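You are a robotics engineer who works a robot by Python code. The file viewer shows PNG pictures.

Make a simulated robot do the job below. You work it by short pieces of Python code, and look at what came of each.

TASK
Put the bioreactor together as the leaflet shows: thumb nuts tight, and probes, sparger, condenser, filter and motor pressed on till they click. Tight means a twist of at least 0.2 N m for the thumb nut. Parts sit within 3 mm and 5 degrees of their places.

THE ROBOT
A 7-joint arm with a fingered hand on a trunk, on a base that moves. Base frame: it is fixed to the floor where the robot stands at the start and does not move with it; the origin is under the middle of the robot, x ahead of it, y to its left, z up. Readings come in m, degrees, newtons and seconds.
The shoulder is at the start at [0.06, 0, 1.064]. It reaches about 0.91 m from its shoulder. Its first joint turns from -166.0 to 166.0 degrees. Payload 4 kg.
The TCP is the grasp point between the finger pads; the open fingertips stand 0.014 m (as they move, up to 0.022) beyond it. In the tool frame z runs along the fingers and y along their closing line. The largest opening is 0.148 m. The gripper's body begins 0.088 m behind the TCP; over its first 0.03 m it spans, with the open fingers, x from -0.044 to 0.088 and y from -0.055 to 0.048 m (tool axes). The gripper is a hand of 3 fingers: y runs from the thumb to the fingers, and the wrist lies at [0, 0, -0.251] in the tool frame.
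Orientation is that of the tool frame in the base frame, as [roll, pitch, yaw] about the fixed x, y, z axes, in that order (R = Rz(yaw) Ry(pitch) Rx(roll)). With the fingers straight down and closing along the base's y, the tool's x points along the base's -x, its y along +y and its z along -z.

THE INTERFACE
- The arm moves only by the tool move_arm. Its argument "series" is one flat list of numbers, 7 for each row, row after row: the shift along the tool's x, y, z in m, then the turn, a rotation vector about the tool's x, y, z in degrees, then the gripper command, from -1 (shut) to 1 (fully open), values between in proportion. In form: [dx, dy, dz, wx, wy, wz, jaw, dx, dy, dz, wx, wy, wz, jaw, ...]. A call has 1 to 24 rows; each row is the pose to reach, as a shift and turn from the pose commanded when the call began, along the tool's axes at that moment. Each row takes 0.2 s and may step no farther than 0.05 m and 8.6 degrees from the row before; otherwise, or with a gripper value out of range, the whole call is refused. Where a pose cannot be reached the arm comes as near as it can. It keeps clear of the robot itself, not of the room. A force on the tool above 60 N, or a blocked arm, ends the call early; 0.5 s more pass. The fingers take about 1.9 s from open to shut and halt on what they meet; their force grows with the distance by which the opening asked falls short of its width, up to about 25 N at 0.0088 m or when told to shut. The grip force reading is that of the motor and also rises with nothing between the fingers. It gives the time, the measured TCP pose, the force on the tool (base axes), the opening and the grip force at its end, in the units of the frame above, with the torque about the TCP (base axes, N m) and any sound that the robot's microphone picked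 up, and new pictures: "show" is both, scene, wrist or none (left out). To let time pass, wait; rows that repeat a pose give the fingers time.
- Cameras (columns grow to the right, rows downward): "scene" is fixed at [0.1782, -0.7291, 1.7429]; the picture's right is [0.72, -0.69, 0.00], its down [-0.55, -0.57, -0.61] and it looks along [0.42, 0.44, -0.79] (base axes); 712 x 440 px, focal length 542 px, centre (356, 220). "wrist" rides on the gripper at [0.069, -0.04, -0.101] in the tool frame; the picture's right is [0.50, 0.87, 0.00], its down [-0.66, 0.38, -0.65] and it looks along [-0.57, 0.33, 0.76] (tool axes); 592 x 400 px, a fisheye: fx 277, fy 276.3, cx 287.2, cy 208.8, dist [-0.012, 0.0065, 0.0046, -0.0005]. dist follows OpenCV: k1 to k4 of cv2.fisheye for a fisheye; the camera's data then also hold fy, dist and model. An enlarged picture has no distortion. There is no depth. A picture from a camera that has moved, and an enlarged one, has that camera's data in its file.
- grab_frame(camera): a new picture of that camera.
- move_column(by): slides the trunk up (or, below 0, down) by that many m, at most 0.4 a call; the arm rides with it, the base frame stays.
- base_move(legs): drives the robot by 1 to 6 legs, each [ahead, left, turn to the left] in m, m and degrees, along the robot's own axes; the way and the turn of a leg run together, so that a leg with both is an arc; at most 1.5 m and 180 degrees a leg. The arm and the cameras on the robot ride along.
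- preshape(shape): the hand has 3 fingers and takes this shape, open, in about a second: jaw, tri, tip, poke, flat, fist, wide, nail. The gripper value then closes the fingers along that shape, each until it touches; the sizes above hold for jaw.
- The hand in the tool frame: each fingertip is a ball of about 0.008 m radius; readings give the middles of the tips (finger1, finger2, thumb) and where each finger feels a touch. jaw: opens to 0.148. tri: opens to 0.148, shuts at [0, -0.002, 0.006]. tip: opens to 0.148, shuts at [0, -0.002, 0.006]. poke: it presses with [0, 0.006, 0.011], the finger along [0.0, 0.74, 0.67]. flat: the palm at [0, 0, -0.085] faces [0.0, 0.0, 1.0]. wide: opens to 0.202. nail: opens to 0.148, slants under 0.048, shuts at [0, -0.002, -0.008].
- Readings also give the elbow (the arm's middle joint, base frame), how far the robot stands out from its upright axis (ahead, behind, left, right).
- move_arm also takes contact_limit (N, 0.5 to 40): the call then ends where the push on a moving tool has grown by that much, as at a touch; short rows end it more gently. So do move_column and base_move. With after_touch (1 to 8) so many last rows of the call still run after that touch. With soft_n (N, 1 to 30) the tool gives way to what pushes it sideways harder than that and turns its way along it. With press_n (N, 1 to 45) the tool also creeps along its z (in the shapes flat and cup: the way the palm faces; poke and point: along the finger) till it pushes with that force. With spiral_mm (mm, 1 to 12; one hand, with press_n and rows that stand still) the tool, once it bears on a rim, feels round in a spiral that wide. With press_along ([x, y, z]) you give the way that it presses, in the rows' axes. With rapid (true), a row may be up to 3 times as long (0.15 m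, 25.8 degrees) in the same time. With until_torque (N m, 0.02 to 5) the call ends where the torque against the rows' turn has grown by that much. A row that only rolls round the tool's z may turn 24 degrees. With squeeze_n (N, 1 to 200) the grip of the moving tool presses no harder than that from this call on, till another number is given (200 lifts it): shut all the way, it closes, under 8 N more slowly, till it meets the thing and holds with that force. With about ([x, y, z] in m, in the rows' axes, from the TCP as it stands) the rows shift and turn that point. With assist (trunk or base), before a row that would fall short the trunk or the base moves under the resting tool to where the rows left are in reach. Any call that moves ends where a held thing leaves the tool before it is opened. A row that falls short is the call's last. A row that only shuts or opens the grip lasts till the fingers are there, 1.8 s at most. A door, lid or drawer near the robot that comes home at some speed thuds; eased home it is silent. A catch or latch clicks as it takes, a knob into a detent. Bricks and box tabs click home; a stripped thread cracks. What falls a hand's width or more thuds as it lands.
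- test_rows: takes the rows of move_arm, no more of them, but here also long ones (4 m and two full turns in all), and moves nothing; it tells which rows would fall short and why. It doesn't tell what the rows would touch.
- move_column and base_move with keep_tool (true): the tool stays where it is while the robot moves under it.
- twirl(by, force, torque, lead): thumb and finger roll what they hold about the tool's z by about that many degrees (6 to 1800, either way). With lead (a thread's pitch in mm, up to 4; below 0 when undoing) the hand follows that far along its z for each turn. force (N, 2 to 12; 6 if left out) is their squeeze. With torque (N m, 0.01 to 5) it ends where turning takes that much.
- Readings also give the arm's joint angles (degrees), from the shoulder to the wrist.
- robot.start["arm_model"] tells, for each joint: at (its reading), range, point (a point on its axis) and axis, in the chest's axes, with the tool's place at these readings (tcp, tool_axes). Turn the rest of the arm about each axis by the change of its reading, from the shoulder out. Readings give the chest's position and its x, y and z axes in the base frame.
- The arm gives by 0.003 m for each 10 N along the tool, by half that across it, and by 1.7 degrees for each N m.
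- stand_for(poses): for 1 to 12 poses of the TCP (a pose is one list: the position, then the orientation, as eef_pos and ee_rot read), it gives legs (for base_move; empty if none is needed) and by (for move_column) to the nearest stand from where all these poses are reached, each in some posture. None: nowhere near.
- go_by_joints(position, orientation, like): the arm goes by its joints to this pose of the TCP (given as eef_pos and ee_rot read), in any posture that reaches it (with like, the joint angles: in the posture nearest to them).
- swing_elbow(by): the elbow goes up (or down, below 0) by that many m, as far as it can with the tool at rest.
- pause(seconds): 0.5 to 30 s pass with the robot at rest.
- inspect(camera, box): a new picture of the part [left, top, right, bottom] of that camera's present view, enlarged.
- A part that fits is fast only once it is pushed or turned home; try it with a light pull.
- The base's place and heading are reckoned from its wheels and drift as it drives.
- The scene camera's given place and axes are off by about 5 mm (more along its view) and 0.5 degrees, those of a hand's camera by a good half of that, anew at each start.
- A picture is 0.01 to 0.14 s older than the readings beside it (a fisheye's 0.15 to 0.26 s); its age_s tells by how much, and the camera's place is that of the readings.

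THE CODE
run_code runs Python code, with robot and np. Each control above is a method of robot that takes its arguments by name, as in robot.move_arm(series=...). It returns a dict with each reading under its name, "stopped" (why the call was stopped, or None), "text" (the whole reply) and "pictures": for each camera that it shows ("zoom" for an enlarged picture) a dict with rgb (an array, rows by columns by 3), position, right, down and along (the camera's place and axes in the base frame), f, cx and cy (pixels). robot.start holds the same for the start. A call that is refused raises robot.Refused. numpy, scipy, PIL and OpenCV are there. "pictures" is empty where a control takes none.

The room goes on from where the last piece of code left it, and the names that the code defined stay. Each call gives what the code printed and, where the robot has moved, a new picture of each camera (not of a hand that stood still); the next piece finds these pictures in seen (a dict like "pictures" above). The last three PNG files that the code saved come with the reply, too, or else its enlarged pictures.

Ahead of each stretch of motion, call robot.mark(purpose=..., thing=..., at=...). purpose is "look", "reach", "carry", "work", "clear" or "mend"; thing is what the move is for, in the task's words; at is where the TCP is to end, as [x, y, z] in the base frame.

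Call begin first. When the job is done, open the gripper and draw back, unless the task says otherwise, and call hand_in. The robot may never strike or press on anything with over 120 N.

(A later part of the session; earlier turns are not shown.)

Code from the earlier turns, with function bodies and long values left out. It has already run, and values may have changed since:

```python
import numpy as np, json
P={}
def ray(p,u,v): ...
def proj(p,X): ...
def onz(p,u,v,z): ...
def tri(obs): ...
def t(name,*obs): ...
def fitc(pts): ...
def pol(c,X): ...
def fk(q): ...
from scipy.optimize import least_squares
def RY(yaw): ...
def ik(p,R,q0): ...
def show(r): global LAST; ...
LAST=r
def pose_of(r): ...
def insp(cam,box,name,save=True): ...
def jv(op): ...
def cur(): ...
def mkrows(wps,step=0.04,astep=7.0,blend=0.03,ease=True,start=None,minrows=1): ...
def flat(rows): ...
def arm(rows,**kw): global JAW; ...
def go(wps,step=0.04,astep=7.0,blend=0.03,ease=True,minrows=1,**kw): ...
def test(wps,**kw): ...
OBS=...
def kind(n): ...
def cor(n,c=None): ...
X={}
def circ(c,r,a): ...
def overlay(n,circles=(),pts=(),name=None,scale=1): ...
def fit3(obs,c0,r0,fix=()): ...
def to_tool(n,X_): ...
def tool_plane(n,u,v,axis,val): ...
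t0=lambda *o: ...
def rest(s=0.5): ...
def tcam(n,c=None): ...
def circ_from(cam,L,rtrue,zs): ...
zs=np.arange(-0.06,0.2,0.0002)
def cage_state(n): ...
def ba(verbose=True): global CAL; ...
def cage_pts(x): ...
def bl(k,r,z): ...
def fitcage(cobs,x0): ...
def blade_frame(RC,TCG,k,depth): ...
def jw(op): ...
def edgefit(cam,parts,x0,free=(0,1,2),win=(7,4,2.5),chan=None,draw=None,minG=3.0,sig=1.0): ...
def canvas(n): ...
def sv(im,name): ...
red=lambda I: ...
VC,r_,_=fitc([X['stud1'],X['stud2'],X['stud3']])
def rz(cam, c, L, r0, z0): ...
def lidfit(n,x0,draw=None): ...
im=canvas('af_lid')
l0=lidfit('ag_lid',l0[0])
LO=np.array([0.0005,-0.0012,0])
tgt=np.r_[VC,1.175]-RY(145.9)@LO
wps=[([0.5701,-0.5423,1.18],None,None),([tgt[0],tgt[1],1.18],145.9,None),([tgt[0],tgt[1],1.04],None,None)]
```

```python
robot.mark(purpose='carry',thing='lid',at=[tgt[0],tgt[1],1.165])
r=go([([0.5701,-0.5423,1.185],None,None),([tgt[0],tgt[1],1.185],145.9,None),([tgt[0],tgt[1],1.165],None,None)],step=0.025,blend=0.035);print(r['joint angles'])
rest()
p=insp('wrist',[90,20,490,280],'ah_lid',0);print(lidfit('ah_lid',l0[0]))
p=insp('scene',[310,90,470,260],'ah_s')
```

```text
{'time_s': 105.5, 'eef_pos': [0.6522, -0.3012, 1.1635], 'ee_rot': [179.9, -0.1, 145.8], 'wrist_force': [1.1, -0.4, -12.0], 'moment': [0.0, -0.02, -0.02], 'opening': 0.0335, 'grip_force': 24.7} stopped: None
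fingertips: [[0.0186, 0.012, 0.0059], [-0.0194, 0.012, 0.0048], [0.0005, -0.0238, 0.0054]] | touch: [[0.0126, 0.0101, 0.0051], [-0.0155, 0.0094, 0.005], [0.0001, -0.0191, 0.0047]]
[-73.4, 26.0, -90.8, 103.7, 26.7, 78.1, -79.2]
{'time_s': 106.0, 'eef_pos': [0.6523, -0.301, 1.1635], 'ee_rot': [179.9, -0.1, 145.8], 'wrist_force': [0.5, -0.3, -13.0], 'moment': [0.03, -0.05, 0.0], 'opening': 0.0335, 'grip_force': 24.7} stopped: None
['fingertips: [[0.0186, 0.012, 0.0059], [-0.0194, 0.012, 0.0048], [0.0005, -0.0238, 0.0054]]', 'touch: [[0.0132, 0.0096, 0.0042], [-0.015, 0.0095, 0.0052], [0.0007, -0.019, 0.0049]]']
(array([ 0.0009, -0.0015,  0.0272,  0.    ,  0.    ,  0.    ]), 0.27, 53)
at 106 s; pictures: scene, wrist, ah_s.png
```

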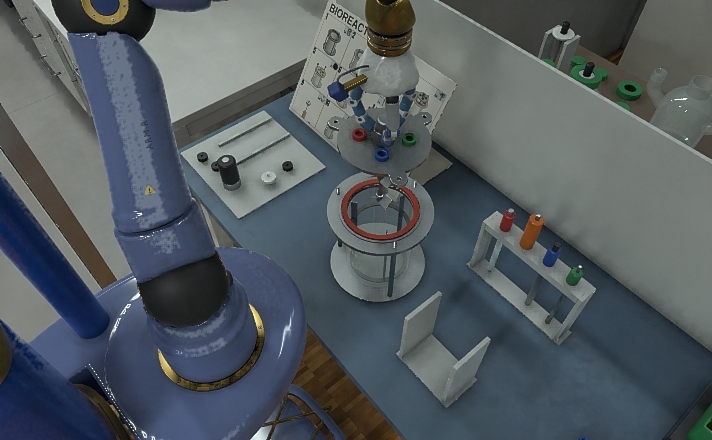

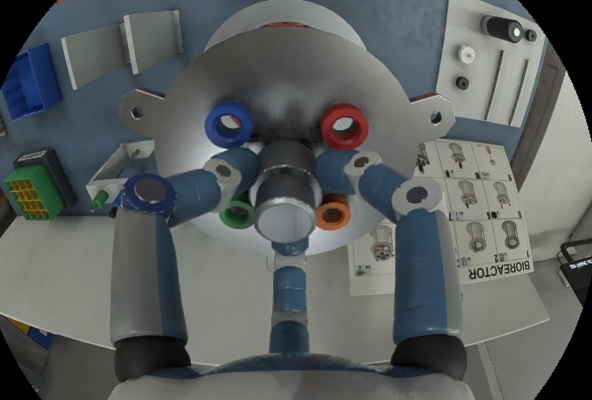

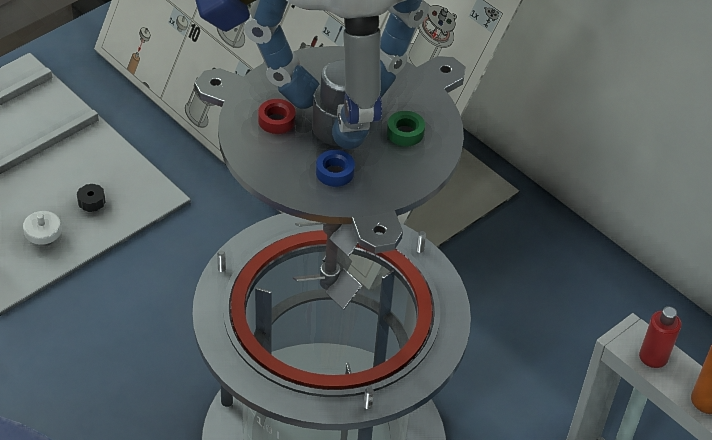

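```python
robot.mark(purpose='carry',thing='lid',at=[tgt[0],tgt[1],1.016])
r=go([([tgt[0],tgt[1],1.016],145.9,None)],step=0.02);print(r['joint angles'])
rest()
p=insp('wrist',[90,20,490,280],'ai_lid',0);im=canvas('ai_lid');l0=lidfit('ai_lid',l0[0],im);print('lid',l0)
c0=to_tool('ai_lid',np.r_[VC,0.957]);print(c0)
fl=edgefit(tcam('ai_lid'),[(0.1,0,-75,15)],c0,free=(0,1),draw=im);print('flange',fl)
sv(im,'fit')
p=insp('scene',[320,150,440,260],'ai_s')
p=insp('wrist',[100,50,200,150],'ai_l',0);p=insp('wrist',[380,50,480,150],'ai_r',0)
sv(np.hstack([P['ai_l']['rgb'],P['ai_r']['rgb']]),'ears')
```

```text
{'time_s': 108.4, 'eef_pos': [0.6536, -0.3013, 1.0159], 'ee_rot': [179.8, -0.2, 146.4], 'wrist_force': [0.0, -0.7, -11.4], 'moment': [0.02, 0.0, -0.04], 'opening': 0.0332, 'grip_force': 24.8} stopped: None
fingertips: [[0.018, 0.0113, 0.0042], [-0.0184, 0.0116, 0.0052], [0.0005, -0.0238, 0.0054]] | touch: [[0.014, 0.009, 0.0049], [-0.0157, 0.0093, 0.0047], [0.0001, -0.0185, 0.0055]]
[-60.5, 34.9, -73.2, 118.6, 40.7, 57.6, -90.3]
{'time_s': 108.9, 'eef_pos': [0.6536, -0.3014, 1.016], 'ee_rot': [179.8, -0.2, 146.4], 'wrist_force': [-0.4, -0.1, -12.9], 'moment': [0.03, 0.04, -0.03], 'opening': 0.0332, 'grip_force': 25.0} stopped: None
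['fingertips: [[0.018, 0.0113, 0.0042], [-0.0184, 0.0116, 0.0052], [0.0005, -0.0238, 0.0054]]', 'touch: [[0.0133, 0.0085, 0.0044], [-0.0157, 0.0091, 0.0047], [-0.0002, -0.0184, 0.0058]]']
lid (array([ 0.001 , -0.0017,  0.0275,  0.    ,  0.    ,  0.    ]), 0.22, 39)
[-0.     -0.0018  0.059 ]
flange (array([-0.0004, -0.0016,  0.059 ,  0.    ,  0.    ,  0.    ]), 0.22, 30)
at 109 s; pictures: scene, wrist, fit.png, ai_s.png, ears.png
```

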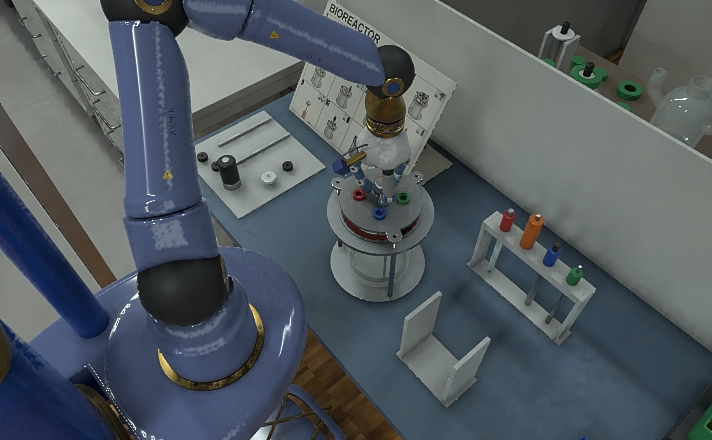

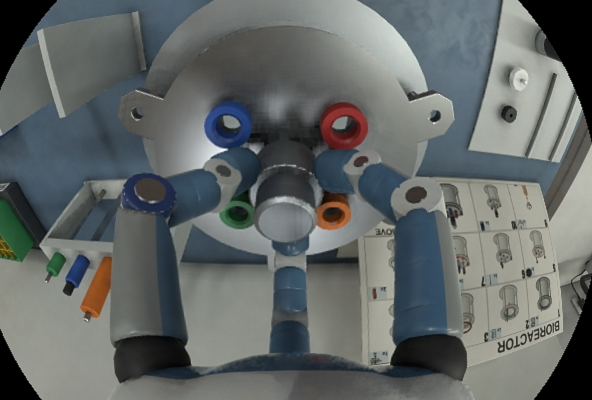

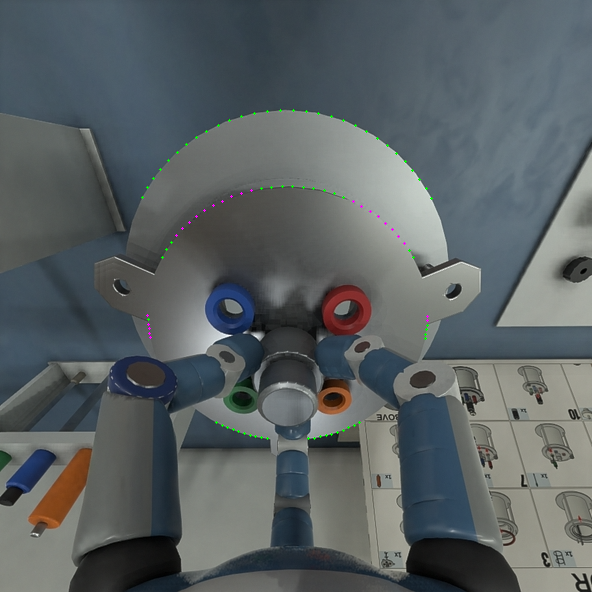

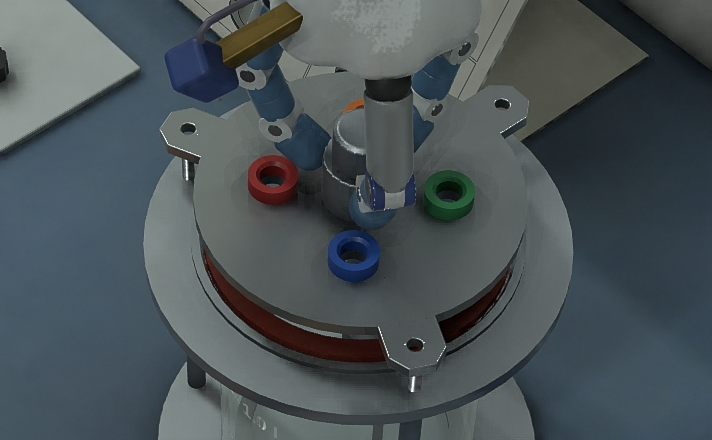

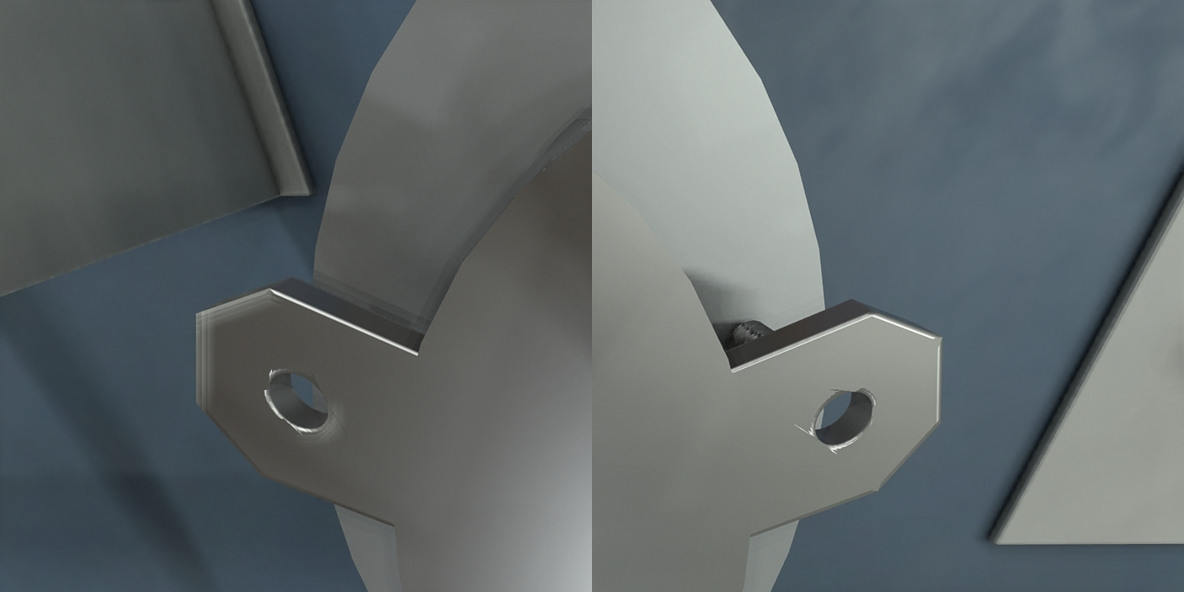

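```python
def rigid2(A,B):
    A=np.array(A)[:,:2];B=np.array(B)[:,:2];a=A-A.mean(0);b=B-B.mean(0)
    th=np.arctan2((a[:,0]*b[:,1]-a[:,1]*b[:,0]).sum(),(a*b).sum());R=np.array([[np.cos(th),-np.sin(th)],[np.sin(th),np.cos(th)]])
    return np.degrees(th),R,B.mean(0)-R@A.mean(0)
S_sc=[onz(cor('ves2'),u,v,0.975) for u,v in [(160,122),(501,89),(411,356)]]
cS,rS,_=fitc(S_sc);print('studs scene',cS,rS,[pol(cS,s)[1] for s in S_sc])
for z in (0.9875,0.9885,0.9895):
    H=[onz(cor('ai_s'),u,v,z) for u,v in [(188,129),(502,104),(414,345)]];cH,rH,_=fitc(H);print(z,'holes',cH-cS,round(rH,4),[pol(cH,s)[1] for s in H],rigid2(H,S_sc)[0])
# the lid on its stand, same camera, for reference
H0=[onz(cor('lid'),u,v,0.9437) for u,v in [(225,127),(464,100),(420,323)]];c_,r_,_=fitc(H0);print('on stand',c_,r_,[pol(c_,s)[1] for s in H0])
h3=onz(tcam('ai_l'),298,401,0.0275);h1=onz(tcam('ai_r'),843-592,419,0.0275);print('holes tool',h1,h3,np.linalg.norm(h1-h3))
s1=to_tool('ai_lid',X['stud1']);s3=to_tool('ai_lid',X['stud3']);print('studs tool',s1,s3,np.linalg.norm(s1-s3),rigid2([h1,h3],[s1,s3])[0],(s1+s3-h1-h3)/2)
p0,R0=cur();print('tool axes',R0[:,0],R0[:,1])
fl=edgefit(tcam('ai_lid'),[(0.1,0,-85,30),(0.1,0,-135,-112),(0.1,0,55,72)],fl[0],free=(0,1,2));print('flange',fl)
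```

```text
studs scene [ 0.653 -0.303] 0.08810848733865816 [np.float64(111.7), np.float64(-3.0), np.float64(-118.6)]
0.9875 holes [0.0004 0.0011] 0.088 [np.float64(110.6), np.float64(-4.4), np.float64(-119.3)] 1.058921129275743
0.9885 holes [-0.0002  0.0006] 0.0879 [np.float64(110.6), np.float64(-4.4), np.float64(-119.3)] 1.0589211292757228
0.9895 holes [-0.0008 -0.    ] 0.0878 [np.float64(110.6), np.float64(-4.4), np.float64(-119.3)] 1.0589211292757323
on stand [ 0.5681 -0.5435] 0.08792573674600491 [np.float64(111.7), np.float64(-3.4), np.float64(-118.2)]
holes tool [0.0717 0.0497 0.0275] [-0.0065 -0.0887  0.0275] 0.15895006529530867
studs tool [0.0723 0.0489 0.0416] [-0.0084 -0.0895  0.041 ] 0.16020520524997472 -0.7826695602093717 [-0.0007 -0.0008  0.0138]
tool axes [-0.8329  0.5534  0.0035] [0.5534 0.8329 0.0035]
flange (array([-0.0003, -0.0018,  0.0599,  0.    ,  0.    ,  0.    ]), 0.24, 48)
at 109 s; pictures: none, as the robot has not moved
```

```python
robot.mark(purpose='carry',thing='lid',at=[0.654,-0.302,0.995])
r=arm([[-0.0008,-0.0004,z,0,0,-0.95,-1] for z in (0.003,0.006,0.008,0.010,0.012,0.015,0.018,0.020,0.022,0.024,0.026)],contact_limit=5)
rest()
p=insp('scene',[320,150,440,260],'aj_s')
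p=insp('wrist',[100,50,200,150],'aj_l',0);p=insp('wrist',[380,50,480,150],'aj_r',0)
sv(np.hstack([P['aj_l']['rgb'],P['aj_r']['rgb']]),'ears')
```

```text
{'time_s': 111.6, 'eef_pos': [0.6531, -0.3021, 0.9968], 'ee_rot': [180.0, 0.1, 147.2], 'wrist_force': [-0.9, 2.3, -10.1], 'moment': [0.06, -0.06, 0.0], 'opening': 0.0333, 'grip_force': 25.4} stopped: stopped in row 11: the force on the tool changed by as much as was asked; the commanded pose now lies on the row's line, as far along as the tool got
fingertips: [[0.0183, 0.0125, 0.0055], [-0.0184, 0.0116, 0.0052], [0.0005, -0.0238, 0.0054]] | touch: [[0.0148, 0.01, 0.0049], [-0.0151, 0.0095, 0.0055], [0.0003, -0.0192, 0.0055]] | stopped in row 11: the force on the tool changed by as much as was asked; the commanded pose now lies on the row's line, as far along as the tool got
{'time_s': 112.1, 'eef_pos': [0.6535, -0.302, 0.997], 'ee_rot': [180.0, 0.1, 147.2], 'wrist_force': [-1.8, 2.8, -12.5], 'moment': [0.06, -0.06, 0.01], 'opening': 0.0333, 'grip_force': 24.8} stopped: None
['fingertips: [[0.0183, 0.0125, 0.0055], [-0.0184, 0.0116, 0.0052], [0.0005, -0.0238, 0.0054]]', 'touch: [[0.0137, 0.0096, 0.0051], [-0.0151, 0.0089, 0.0047], [-0.0002, -0.019, 0.0047]]']
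at 112 s; pictures: scene, wrist, aj_s.png, ears.png
```

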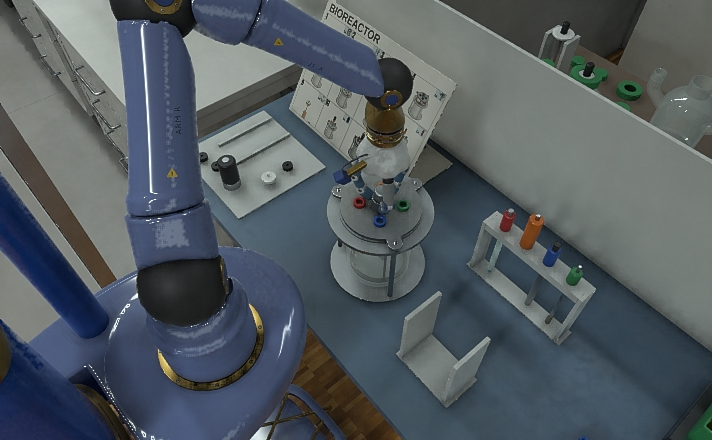

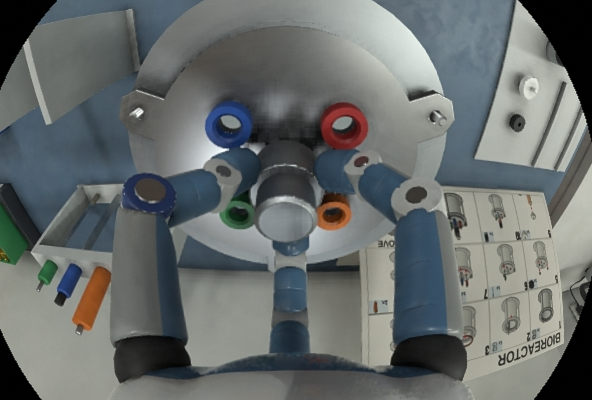

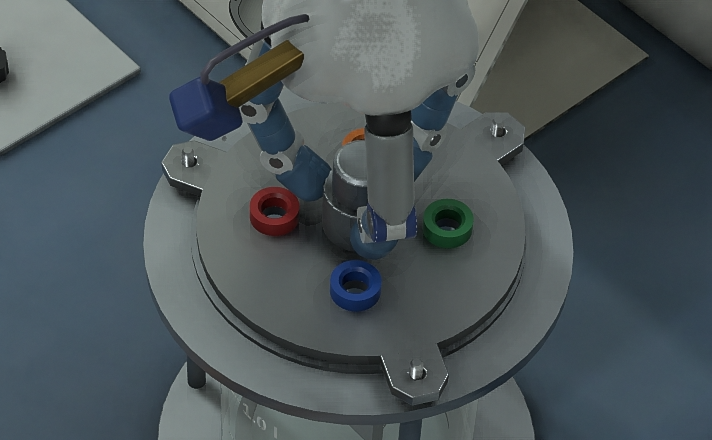

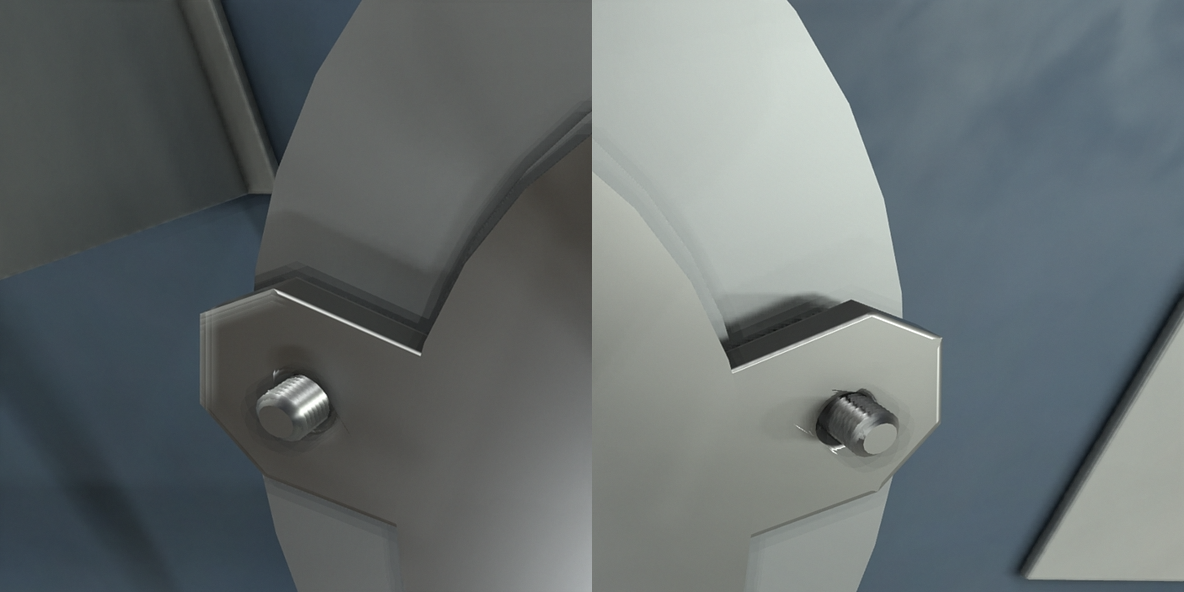

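```python
p0,R0=cur();d=R0.T@np.array([-0.0003,0.0004,0])
robot.mark(purpose='carry',thing='lid',at=[0.653,-0.302,0.993])
r=arm([[d[0],d[1],z,0,0,0,-1] for z in (0.001,0.002,0.003,0.004,0.005,0.006,0.007,0.008)],contact_limit=12)
rest()
p=insp('scene',[320,150,440,260],'ak_s')
```

```text
{'time_s': 113.8, 'eef_pos': [0.6541, -0.302, 0.9961], 'ee_rot': [-179.9, 0.1, 147.2], 'wrist_force': [-0.5, 1.8, -9.6], 'moment': [0.04, -0.04, 0.09], 'opening': 0.0335, 'grip_force': 25.0} stopped: stopped in row 6: the force on the tool changed by as much as was asked; the commanded pose now lies on the row's line, as far along as the tool got
fingertips: [[0.0183, 0.0125, 0.0055], [-0.0184, 0.0116, 0.0052], [0.0005, -0.0238, 0.0054]] | touch: [[0.0137, 0.0089, 0.0054], [-0.0151, 0.0088, 0.0046], [0.0007, -0.0189, 0.0059]] | stopped in row 6: the force on the tool changed by as much as was asked; the commanded pose now lies on the row's line, as far along as the tool got
{'time_s': 114.4, 'eef_pos': [0.6541, -0.302, 0.9961], 'ee_rot': [180.0, 0.1, 147.2], 'wrist_force': [-0.1, 0.9, -10.1], 'moment': [0.05, -0.05, 0.01], 'opening': 0.0335, 'grip_force': 24.6} stopped: None
['fingertips: [[0.0183, 0.0125, 0.0055], [-0.0184, 0.0116, 0.0052], [0.0005, -0.0238, 0.0054]]', 'touch: [[0.0141, 0.0087, 0.0039], [-0.015, 0.0092, 0.005], [0.0003, -0.0186, 0.0048]]']
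at 114 s; pictures: scene, wrist, ak_s.png
```

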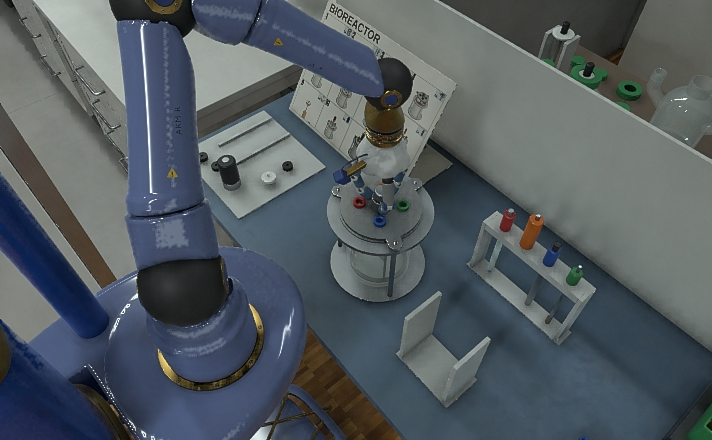

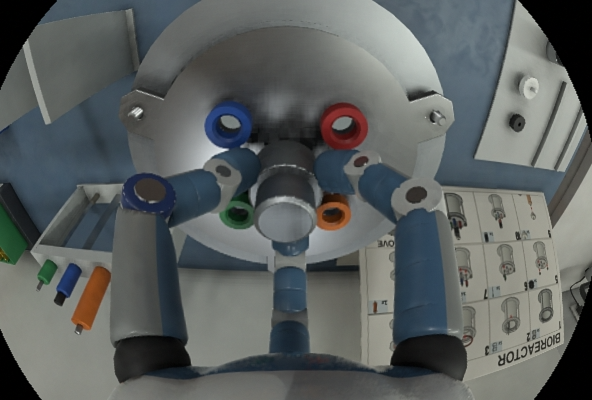

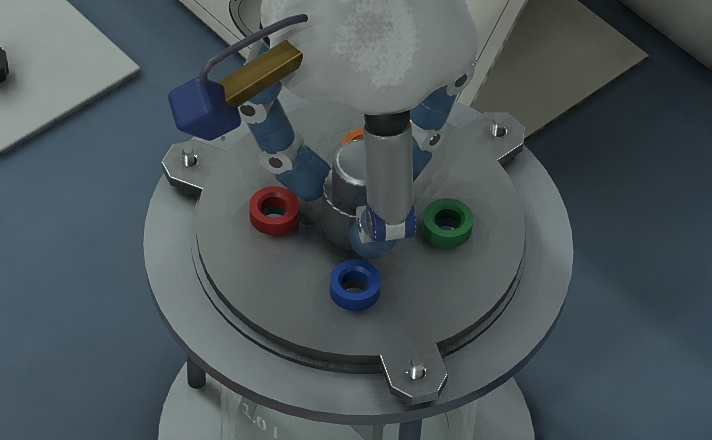

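```python
robot.mark(purpose='clear',thing='lid',at=[0.654,-0.302,1.05])
r=arm([[0,0,0.0028,0,0,0,-1],[0,0,0.0028,0,0,0,jw(0.052)]])
r=go([([0.654,-0.302,1.03],None,jw(0.06)),([0.657,-0.28,1.06],146,jw(0.09))],step=0.03)
rest()
p=insp('scene',[320,160,440,260],'al_s')
p=insp('wrist',[130,0,420,230],'al_lid')
robot.mark(purpose='reach',thing='thumb nut',at=[0.6815,0.0331,0.83])
r=show(robot.preshape(shape='tip'));JAW=1.0;print(r['fingertips'])
```

```text
{'time_s': 116.0, 'eef_pos': [0.6537, -0.3029, 0.9938], 'ee_rot': [-179.9, 0.1, 147.1], 'wrist_force': [1.3, 0.2, 2.0], 'moment': [0.06, 0.0, -0.04], 'opening': 0.0554, 'grip_force': 0.9} stopped: None
fingertips: [[0.0284, 0.0176, 0.0054], [-0.029, 0.018, 0.0058], [-0.0002, -0.0361, 0.0066]] | touch: [[0.0286, 0.0126, 0.0153], -, -]
{'time_s': 117.3, 'eef_pos': [0.6569, -0.2792, 1.0595], 'ee_rot': [179.8, 0.1, 146.1], 'wrist_force': [-0.3, 0.1, 1.1], 'moment': [0.02, -0.01, -0.02], 'opening': 0.0879, 'grip_force': 0.0} stopped: None
fingertips: [[0.0451, 0.0258, 0.0053], [-0.0441, 0.0256, 0.0066], [-0.001, -0.0521, 0.0063]]
{'time_s': 117.8, 'eef_pos': [0.6567, -0.2795, 1.0593], 'ee_rot': [179.8, 0.0, 146.1], 'wrist_force': [0.0, -0.2, 0.0], 'moment': [0.02, 0.0, 0.0], 'opening': 0.0888, 'grip_force': 0.0} stopped: None
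['fingertips: [[0.0456, 0.0257, 0.0067], [-0.0441, 0.0256, 0.0066], [-0.0001, -0.053, 0.0052]]']
{'time_s': 118.7, 'eef_pos': [0.6567, -0.2795, 1.0593], 'ee_rot': [179.8, 0.0, 146.1], 'wrist_force': [0.1, 1.7, -0.3], 'moment': [0.0, -0.02, 0.02], 'opening': 0.1429, 'grip_force': 0.0} stopped: None
[[0.0711, 0.0408, 0.0063], [-0.0706, 0.0399, 0.0058], [-0.0003, -0.0804, 0.0057]]
at 119 s; pictures: scene, wrist, al_s.png, al_lid.png
```

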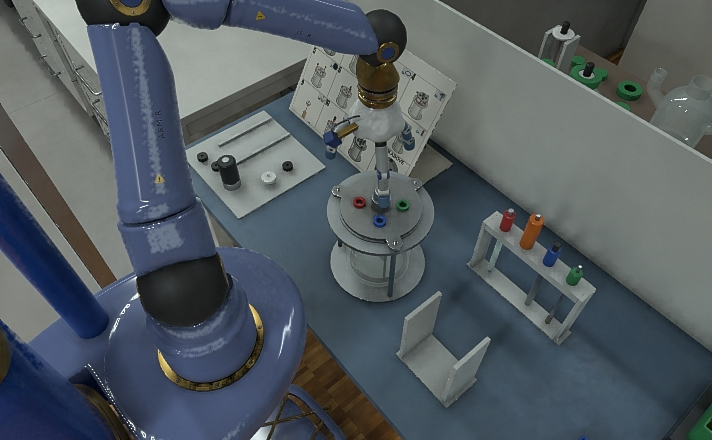

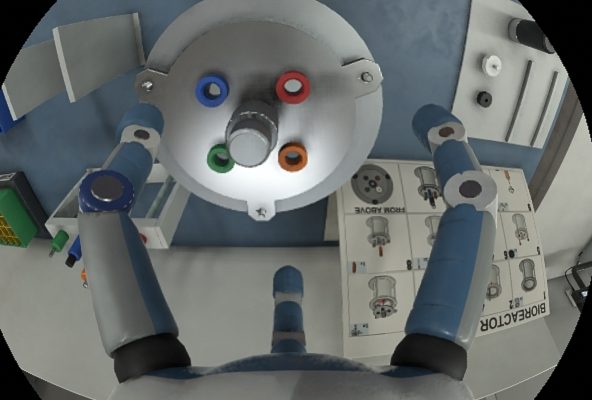

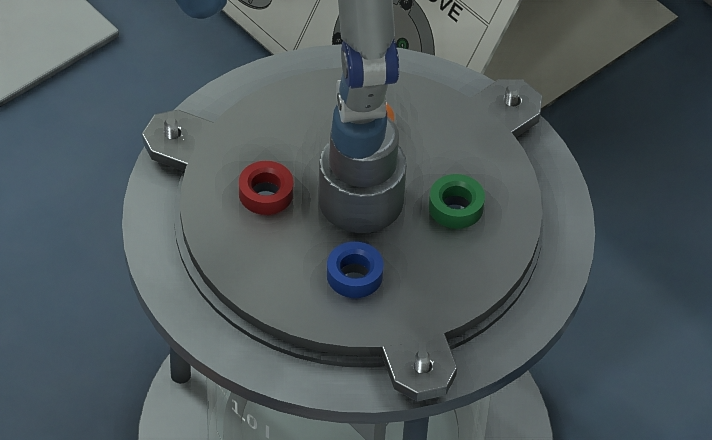

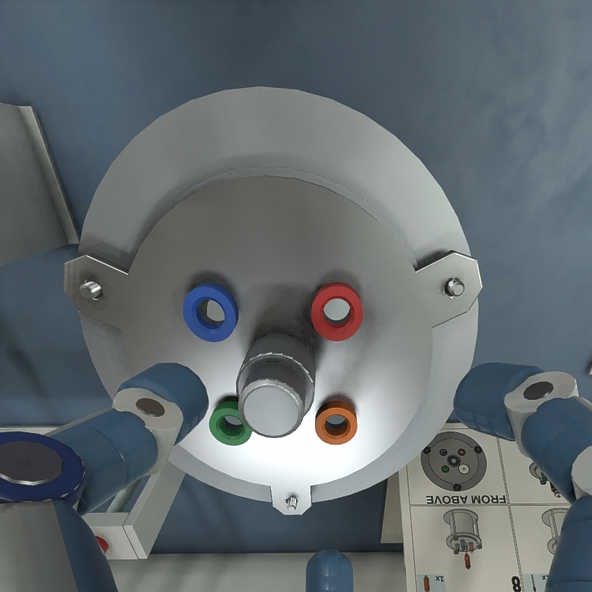

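```python
nC=X['nutC']
robot.mark(purpose='reach',thing='thumb nut',at=[nC[0],nC[1],0.828])
r=go([([0.675,-0.06,1.02],None,jv(0.07)),([nC[0],nC[1],0.90],None,jv(0.044)),([nC[0],nC[1],0.828],146,None)],blend=0.06);print(r['joint angles'])
rest()
p=insp('wrist',[200,60,380,240],'am_nut')
p=insp('scene',[255,130,315,195],'am_s')
```

```text
{'time_s': 121.8, 'eef_pos': [0.6812, 0.0341, 0.8279], 'ee_rot': [-179.7, -0.1, 146.1], 'wrist_force': [0.2, -1.5, 0.0], 'moment': [-0.03, 0.0, -0.02], 'opening': 0.0448, 'grip_force': 0.0} stopped: None
fingertips: [[0.0264, 0.0151, 0.0059], [-0.026, 0.0148, 0.0062], [-0.0007, -0.0304, 0.0059]]
[-70.9, 70.3, -50.6, 82.1, 60.0, 57.2, -51.0]
{'time_s': 122.3, 'eef_pos': [0.6812, 0.0342, 0.8283], 'ee_rot': [-179.6, -0.1, 146.1], 'wrist_force': [0.0, -0.4, -0.2], 'moment': [-0.01, -0.02, 0.0], 'opening': 0.0449, 'grip_force': 0.1} stopped: None
['fingertips: [[0.0264, 0.0151, 0.0059], [-0.026, 0.0148, 0.0062], [-0.0007, -0.0304, 0.0059]]']
at 122 s; pictures: scene, wrist, am_nut.png, am_s.png
```

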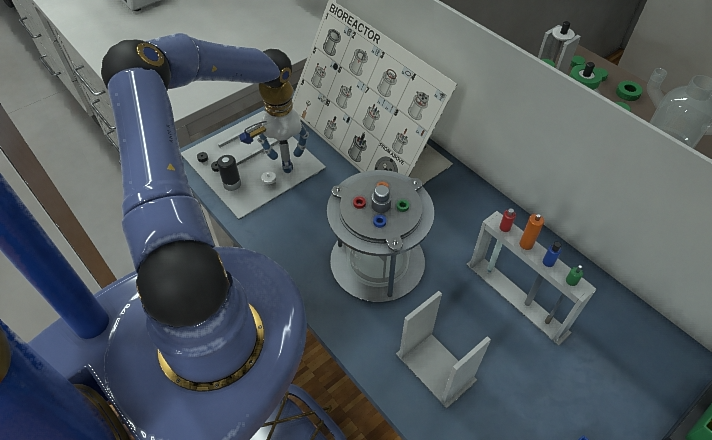

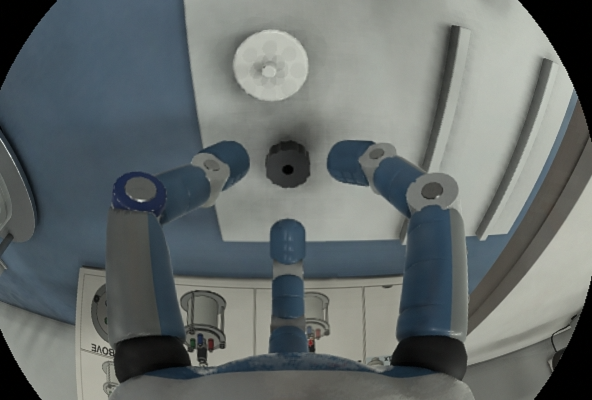

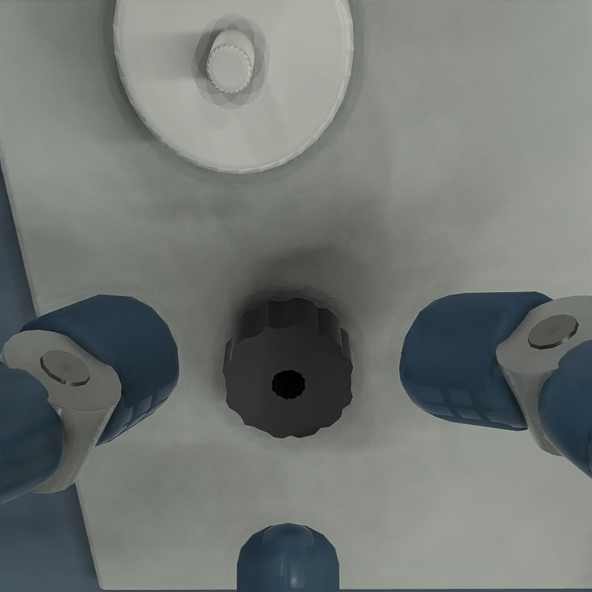

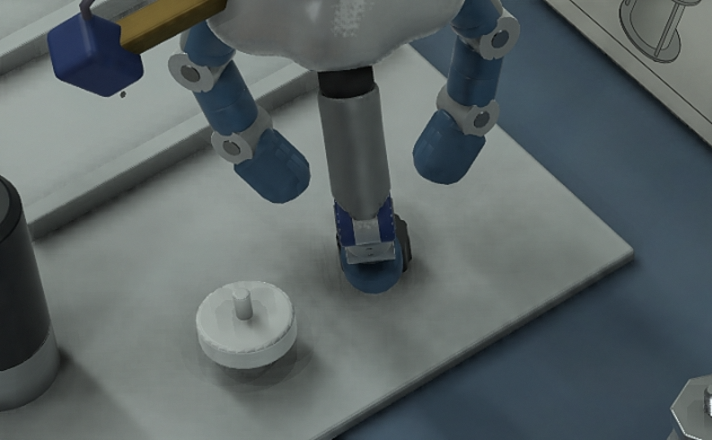

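```python
OBS['nutC']+=[('am_nut',289,384)];OBS['filter']+=[('am_nut',229,69),('am_s',241,290)];OBS['tray_c3']+=[('am_nut',100,589),('am_s',634,252),('v_gask',265,322)]
ba(['nutC','filter','tray_c3','tray_c1','tray_c2','nutA','nutB'])
cam=tcam('am_nut');zt=to_tool('am_nut',X['nutC'])[2]
c=onz(cam,289,384,zt);print('nut top in tool',c)
print('radius',[np.linalg.norm(onz(cam,u,v,zt)-c) for u,v in [(224,372),(353,372),(353,395),(280,438),(300,438),(226,400)]],'hole',np.linalg.norm(onz(cam,305,384,zt)-c))
print('bottom edge',rz(cam,c,[(290,298),(250,305),(327,308)],0.012,zt+0.012))
print('tray in tool',to_tool('am_nut',X['tray_c3']))
```

```text
nutC [0.6815 0.0333 0.7998] [0.8 0.8 1.7]
tray_c1 [0.5223 0.2605 0.7813] [1.9 3.3 3.5]
tray_c2 [ 0.5094 -0.0051  0.7776] [1.6 1.9 2.9]
tray_c3 [ 0.7541 -0.0233  0.7829] [0.8 0.9 1.6]
nutA [0.5501 0.1989 0.8001] [0.9 1.1 2. ]
nutB [0.5576 0.1498 0.7995] [0.9 1.  1.9]
filter [0.6225 0.0291 0.8168] [0.7 0.8 1.8]
cal mm [-0.8 -1.9 -1.8  7.1  1.3  0.6  2.9 -6.2] deg [ 0.35  0.06 -0.11  0.07 -0.2  -0.49  0.13] tool [ 0.0019 -0.002  -0.0001]
big [('hub', 'ad_lid', [-0.0, -2.7]), ('tray_c3', 'b_ves', [0.5, 2.9])]
nut top in tool [-0.0001  0.0006  0.0285]
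radius [np.float64(0.012780705472672842), np.float64(0.012579920590087385), np.float64(0.012828303937708155), np.float64(0.013112176277112406), np.float64(0.01318513806231461), np.float64(0.012967393945145178)] hole 0.0031090028535255775
bottom edge (array([0.0157, 0.0333]), array([ 0.1, -1.7,  1.6]))
tray in tool [-0.0927 -0.0067  0.0452]
at 122 s; pictures: none, as the robot has not moved
```

```python
def rzfix(cam,c,L,r):
    f=lambda z:[np.linalg.norm(onz(cam,u,v,z[0])[:2]-c[:2])-r for u,v in L]
    return least_squares(f,[c[2]+0.01],x_scale=0.001).x[0]
print('head bottom',rzfix(cam,c,[(290,298),(250,305),(327,308)],0.013))
robot.mark(purpose='reach',thing='thumb nut',at=[0.6815,0.0333,0.801])
r=arm([[-0.0005,0.0008,z,0,0,0,jv(o)] for z,o in ((0.010,0.044),(0.020,0.040),(0.0275,0.036))])
r=arm([[0,0,0,0,0,0,-1]],squeeze_n=8)
robot.mark(purpose='carry',thing='thumb nut',at=[0.6815,0.0333,0.83])
r=arm([[0,0,z,0,0,0,-1] for z in (-0.006,-0.018,-0.03)])
rest()
p=insp('wrist',[200,100,380,280],'an_nut')
p=insp('scene',[255,130,315,195],'an_s')
```

```text
head bottom 0.03941816620542933
{'time_s': 123.3, 'eef_pos': [0.6815, 0.0316, 0.7994], 'ee_rot': [-179.6, -0.1, 146.0], 'wrist_force': [0.7, 0.1, 0.1], 'moment': [-0.01, -0.02, 0.03], 'opening': 0.0346, 'grip_force': 0.0} stopped: None
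fingertips: [[0.0176, 0.0099, 0.0038], [-0.0175, 0.0109, 0.0038], [0.0, -0.0235, 0.0054]]
{'time_s': 124.0, 'eef_pos': [0.6809, 0.0323, 0.8024], 'ee_rot': [-179.8, -0.1, 146.1], 'wrist_force': [-0.3, 0.2, 4.5], 'moment': [0.04, 0.0, -0.02], 'opening': 0.0178, 'grip_force': 2.8} stopped: None
mean force: [0.04, -0.09, 2.78] | fingertips: [[0.0169, 0.0102, 0.0067], [-0.0159, 0.0087, 0.0074], [0.0, -0.0187, 0.0067]] | touch: [[0.0138, 0.0078, 0.0117], [-0.0119, 0.0079, 0.0114], [0.0008, -0.0164, 0.0111]]
{'time_s': 125.1, 'eef_pos': [0.6821, 0.0308, 0.8291], 'ee_rot': [-179.7, -0.1, 146.1], 'wrist_force': [-0.3, 0.5, 0.1], 'moment': [-0.01, -0.01, -0.01], 'opening': 0.0214, 'grip_force': 8.3} stopped: None
fingertips: [[0.0156, 0.0088, 0.0047], [-0.0152, 0.0086, 0.0055], [0.0001, -0.0179, 0.0062]] | touch: [[0.012, 0.0064, 0.0058], [-0.0107, 0.0073, 0.0059], [0.0013, -0.0124, 0.0064]]
{'time_s': 125.6, 'eef_pos': [0.6822, 0.031, 0.8289], 'ee_rot': [-179.7, -0.1, 146.1], 'wrist_force': [0.5, 0.6, 0.2], 'moment': [0.02, 0.04, 0.03], 'opening': 0.0214, 'grip_force': 8.4} stopped: None
['fingertips: [[0.0156, 0.0088, 0.0047], [-0.0152, 0.0086, 0.0055], [0.0001, -0.0179, 0.0062]]', 'touch: [[0.0117, 0.0067, 0.0068], [-0.0098, 0.0066, 0.0056], [0.0006, -0.0123, 0.0064]]']
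at 126 s; pictures: scene, wrist, an_nut.png, an_s.png
```

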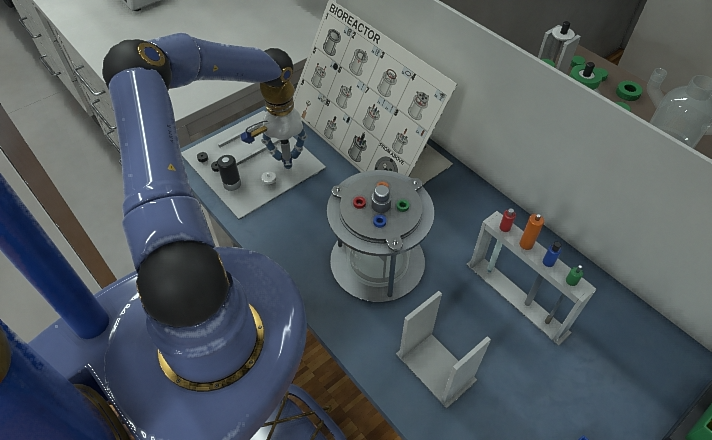

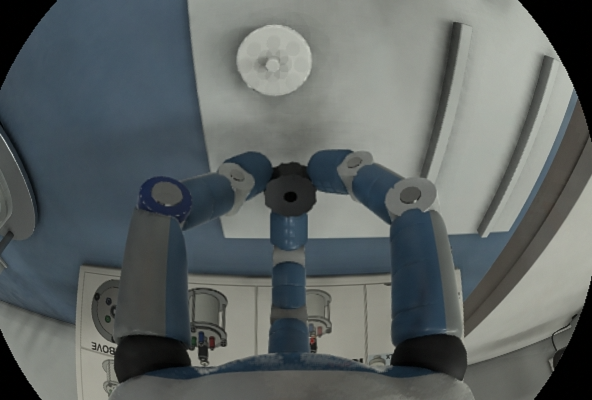

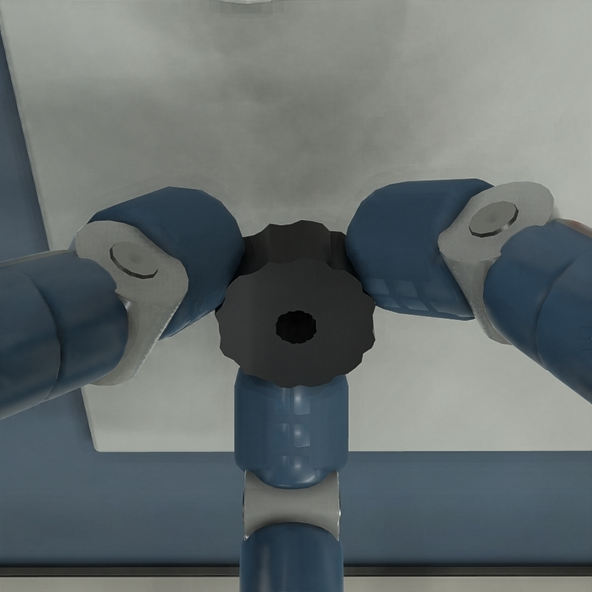

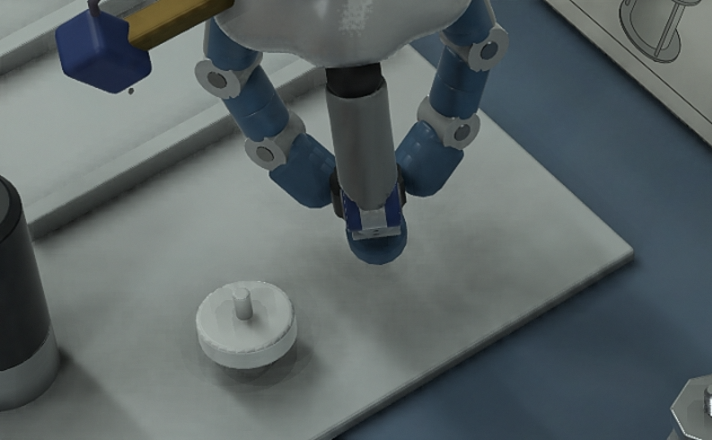

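```python
def nutfit(n,u,v,L):
    cam=tcam(n)
    f=lambda z:[np.linalg.norm(onz(cam,a,b,z[0])-onz(cam,u,v,z[0]))-0.013 for a,b in L]
    z=least_squares(f,[0.002],x_scale=0.001).x[0];return onz(cam,u,v,z)
NT=nutfit('an_nut',296,327,[(216,310),(375,310),(219,338),(373,342),(287,387),(322,384)]);print('nut top',NT,'touch',fitc(LAST['touch']),fitc(LAST['fingertips']))
s=X['stud1'];tgt=np.array([s[0],s[1],1.014])
robot.mark(purpose='carry',thing='thumb nut',at=list(tgt))
r=go([([0.675,0.01,0.92],None,None),([0.64,-0.09,1.035],None,None),([s[0],s[1],1.035],None,None),(tgt,146,None)],blend=0.05);print(r['joint angles'])
rest()
p=insp('wrist',[200,70,380,250],'ao_nut')
p=insp('scene',[315,150,385,215],'ao_s')
```

```text
nut top [0.0006 0.0014 0.0035] touch (array([0.001 , 0.0002]), np.float64(0.01252618628721851), np.float64(3.469446951953614e-18)) (array([ 0.0003, -0.0001]), np.float64(0.017758376602643997), np.float64(3.469446951953614e-18))
{'time_s': 128.5, 'eef_pos': [0.619, -0.2205, 1.0145], 'ee_rot': [-180.0, -0.1, 145.9], 'wrist_force': [-0.7, -1.1, -0.3], 'moment': [-0.02, -0.01, 0.02], 'opening': 0.0214, 'grip_force': 7.7} stopped: None
fingertips: [[0.0156, 0.0087, 0.006], [-0.0152, 0.0083, 0.0047], [0.0001, -0.0179, 0.0062]] | touch: [[0.0125, 0.007, 0.0056], [-0.0106, 0.009, 0.0064], [0.0009, -0.0128, 0.0059]]
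[-77.5, 32.8, -75.5, 123.0, 39.7, 55.2, -76.7]
{'time_s': 129.0, 'eef_pos': [0.6192, -0.22, 1.0146], 'ee_rot': [-180.0, -0.1, 145.9], 'wrist_force': [0.5, 0.1, 0.9], 'moment': [0.0, 0.01, 0.0], 'opening': 0.0214, 'grip_force': 7.9} stopped: None
['fingertips: [[0.0156, 0.0087, 0.006], [-0.0152, 0.0083, 0.0047], [0.0001, -0.0179, 0.0062]]', 'touch: [[0.0108, 0.0059, 0.0054], [-0.0105, 0.0075, 0.0062], [0.0012, -0.0117, 0.006]]']
at 129 s; pictures: scene, wrist, ao_nut.png, ao_s.png
```

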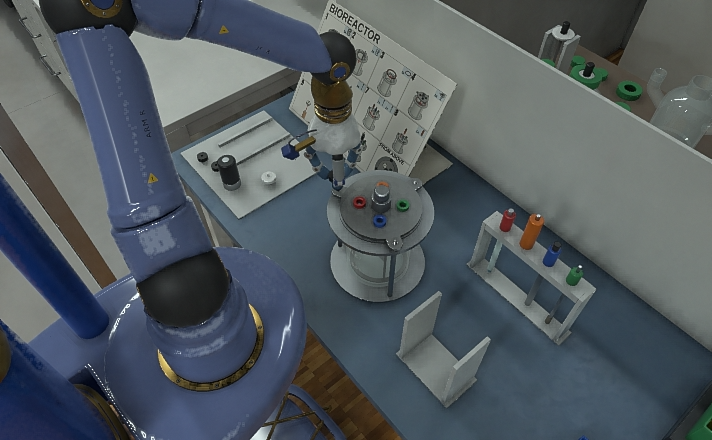

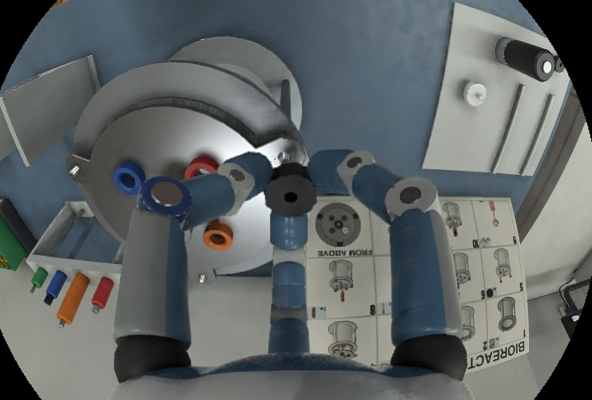

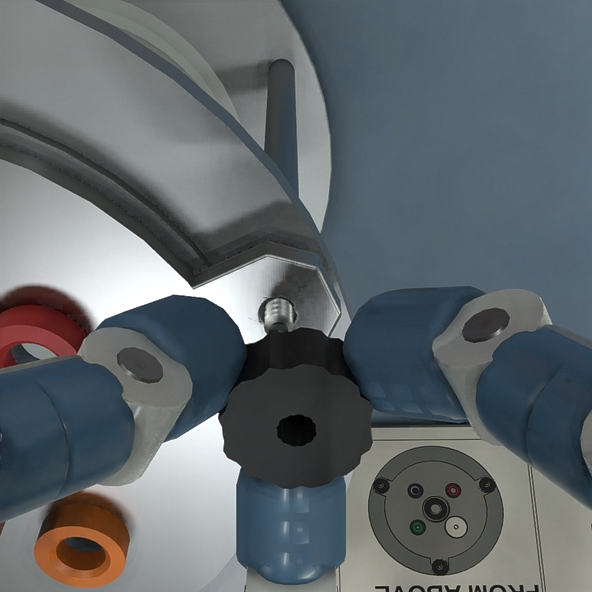

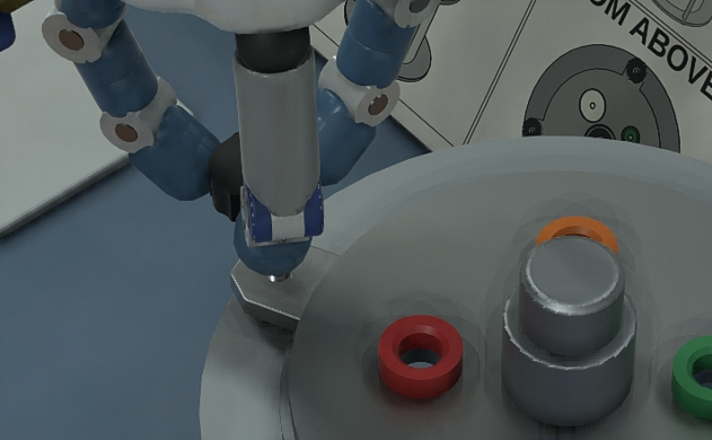

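```python
cam=tcam('al_lid');im=canvas('al_lid');c0=to_tool('al_lid',np.r_[VC,0.957])
fl=edgefit(cam,[(0.1,0,-85,25),(0.1,0,45,75),(0.1,0,-135,-108),(0.1,0,105,140),(0.1,0,160,190)],c0,free=(0,1,2),draw=im);print('flange',fl)
ld=edgefit(cam,[(0.0752,0,-85,25),(0.0752,0,45,140),(0.0752,0,160,250)],fl[0][:3]-[0,0,0.012],free=(0,1,2),draw=im,win=(5,3,2),minG=1.5);print('lid',ld)
sv(im,'fit0')
st=[(455,287),(292,503),(92,291)]
print('studs',circ_from(cam,st,0.088,zs))
p=insp('wrist',[60,30,340,300],'ao_big',0)
cam=tcam('ao_big');im=canvas('ao_big');c0=to_tool('ao_big',np.r_[VC,0.957]);print(c0)
fl2=edgefit(cam,[(0.1,0,-65,20),(0.1,0,110,150)],c0,free=(0,1,2),draw=im);print('flange',fl2)
sv(im,'fit')
cam=tcam('ao_nut')
NT=nutfit('ao_nut',296,430,[(219,413),(373,412),(221,442),(371,445),(287,488),(321,485)]);print('nut top',NT)
for z in (0.044,0.046,0.048): print(z,'hole',onz(cam,277,312,z),'top',onz(cam,279,330,z-0.0065))
print('expected',to_tool('ao_nut',X['stud1']))
```

```text
flange (array([-0.0099, -0.0224,  0.1024,  0.    ,  0.    ,  0.    ]), 0.22, 71)
lid (array([-0.0095, -0.0225,  0.0895,  0.    ,  0.    ,  0.    ]), 0.42, 80)
studs (array([-0.0099, -0.0219]), np.float64(0.089), np.float64(0.0), [np.float64(34.3), np.float64(149.5), np.float64(-95.7)])
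[-0.0741 -0.0497  0.0575]
flange (array([-0.0751, -0.0502,  0.0564,  0.    ,  0.    ,  0.    ]), 0.22, 39)
nut top [0.0013 0.001  0.0023]
0.044 hole [-0.002  -0.0011  0.044 ] top [-0.0021 -0.0005  0.0375]
0.046 hole [-0.003  -0.0006  0.046 ] top [-0.0032  0.      0.0395]
0.048 hole [-0.004 -0.     0.048] top [-0.0042  0.0006  0.0415]
expected [-0.0015  0.0002  0.0392]
at 129 s; pictures: fit0.png, fit.png
```

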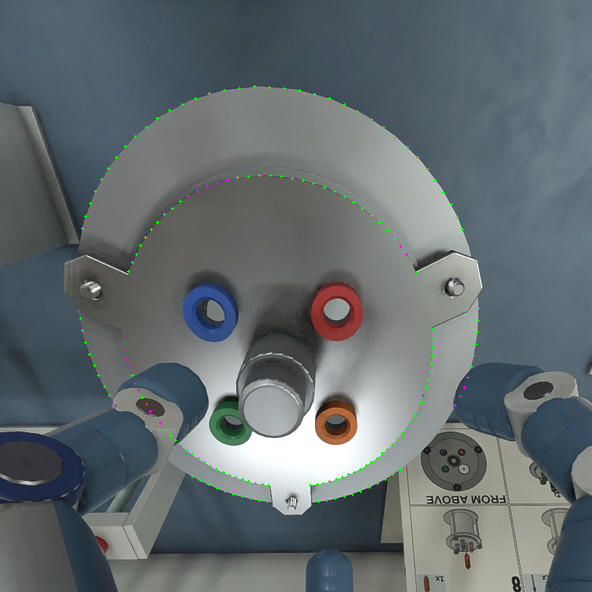

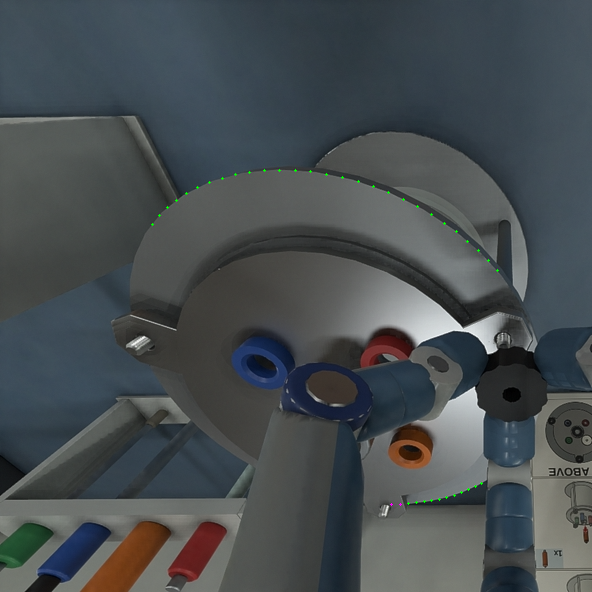

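```python
cam=tcam('ao_nut');stud=np.array([-0.0022,-0.0008,0.044])
EC=[onz(cam,u,v,0.044)-stud for u,v in [(194,280),(266,257),(316,267)]];print(EC)
robot.mark(purpose='carry',thing='thumb nut',at=[0.6204,-0.2205,0.999])
r=arm([[-0.0033,-0.0019,z,0,0,0,-1] for z in (0.006,0.012,0.015)])
rest()
p=insp('wrist',[200,70,380,250],'ap_nut')
```

```text
[array([-0.0019, -0.0183,  0.    ]), array([ 0.0097, -0.0083,  0.    ]), array([0.0129, 0.0014, 0.    ])]
{'time_s': 130.0, 'eef_pos': [0.621, -0.2239, 0.9975], 'ee_rot': [-180.0, -0.1, 145.9], 'wrist_force': [0.7, 0.4, -0.8], 'moment': [0.0, 0.04, -0.03], 'opening': 0.0214, 'grip_force': 8.3} stopped: None
fingertips: [[0.0156, 0.0087, 0.006], [-0.0152, 0.0083, 0.0047], [0.0001, -0.0179, 0.0062]] | touch: [[0.0113, 0.006, 0.0059], [-0.0102, 0.0082, 0.0058], [0.001, -0.0127, 0.007]]
{'time_s': 130.5, 'eef_pos': [0.621, -0.2238, 0.9977], 'ee_rot': [-180.0, -0.1, 145.9], 'wrist_force': [0.5, 0.5, -0.4], 'moment': [0.03, 0.01, -0.02], 'opening': 0.0207, 'grip_force': 8.3} stopped: None
['fingertips: [[0.0161, 0.0104, 0.0064], [-0.0152, 0.0083, 0.0047], [0.0004, -0.0172, 0.0047]]', 'touch: [[0.0108, 0.0069, 0.0063], [-0.0094, 0.0087, 0.0064], [0.0014, -0.0109, 0.0063]]']
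at 130 s; pictures: scene, wrist, ap_nut.png
```

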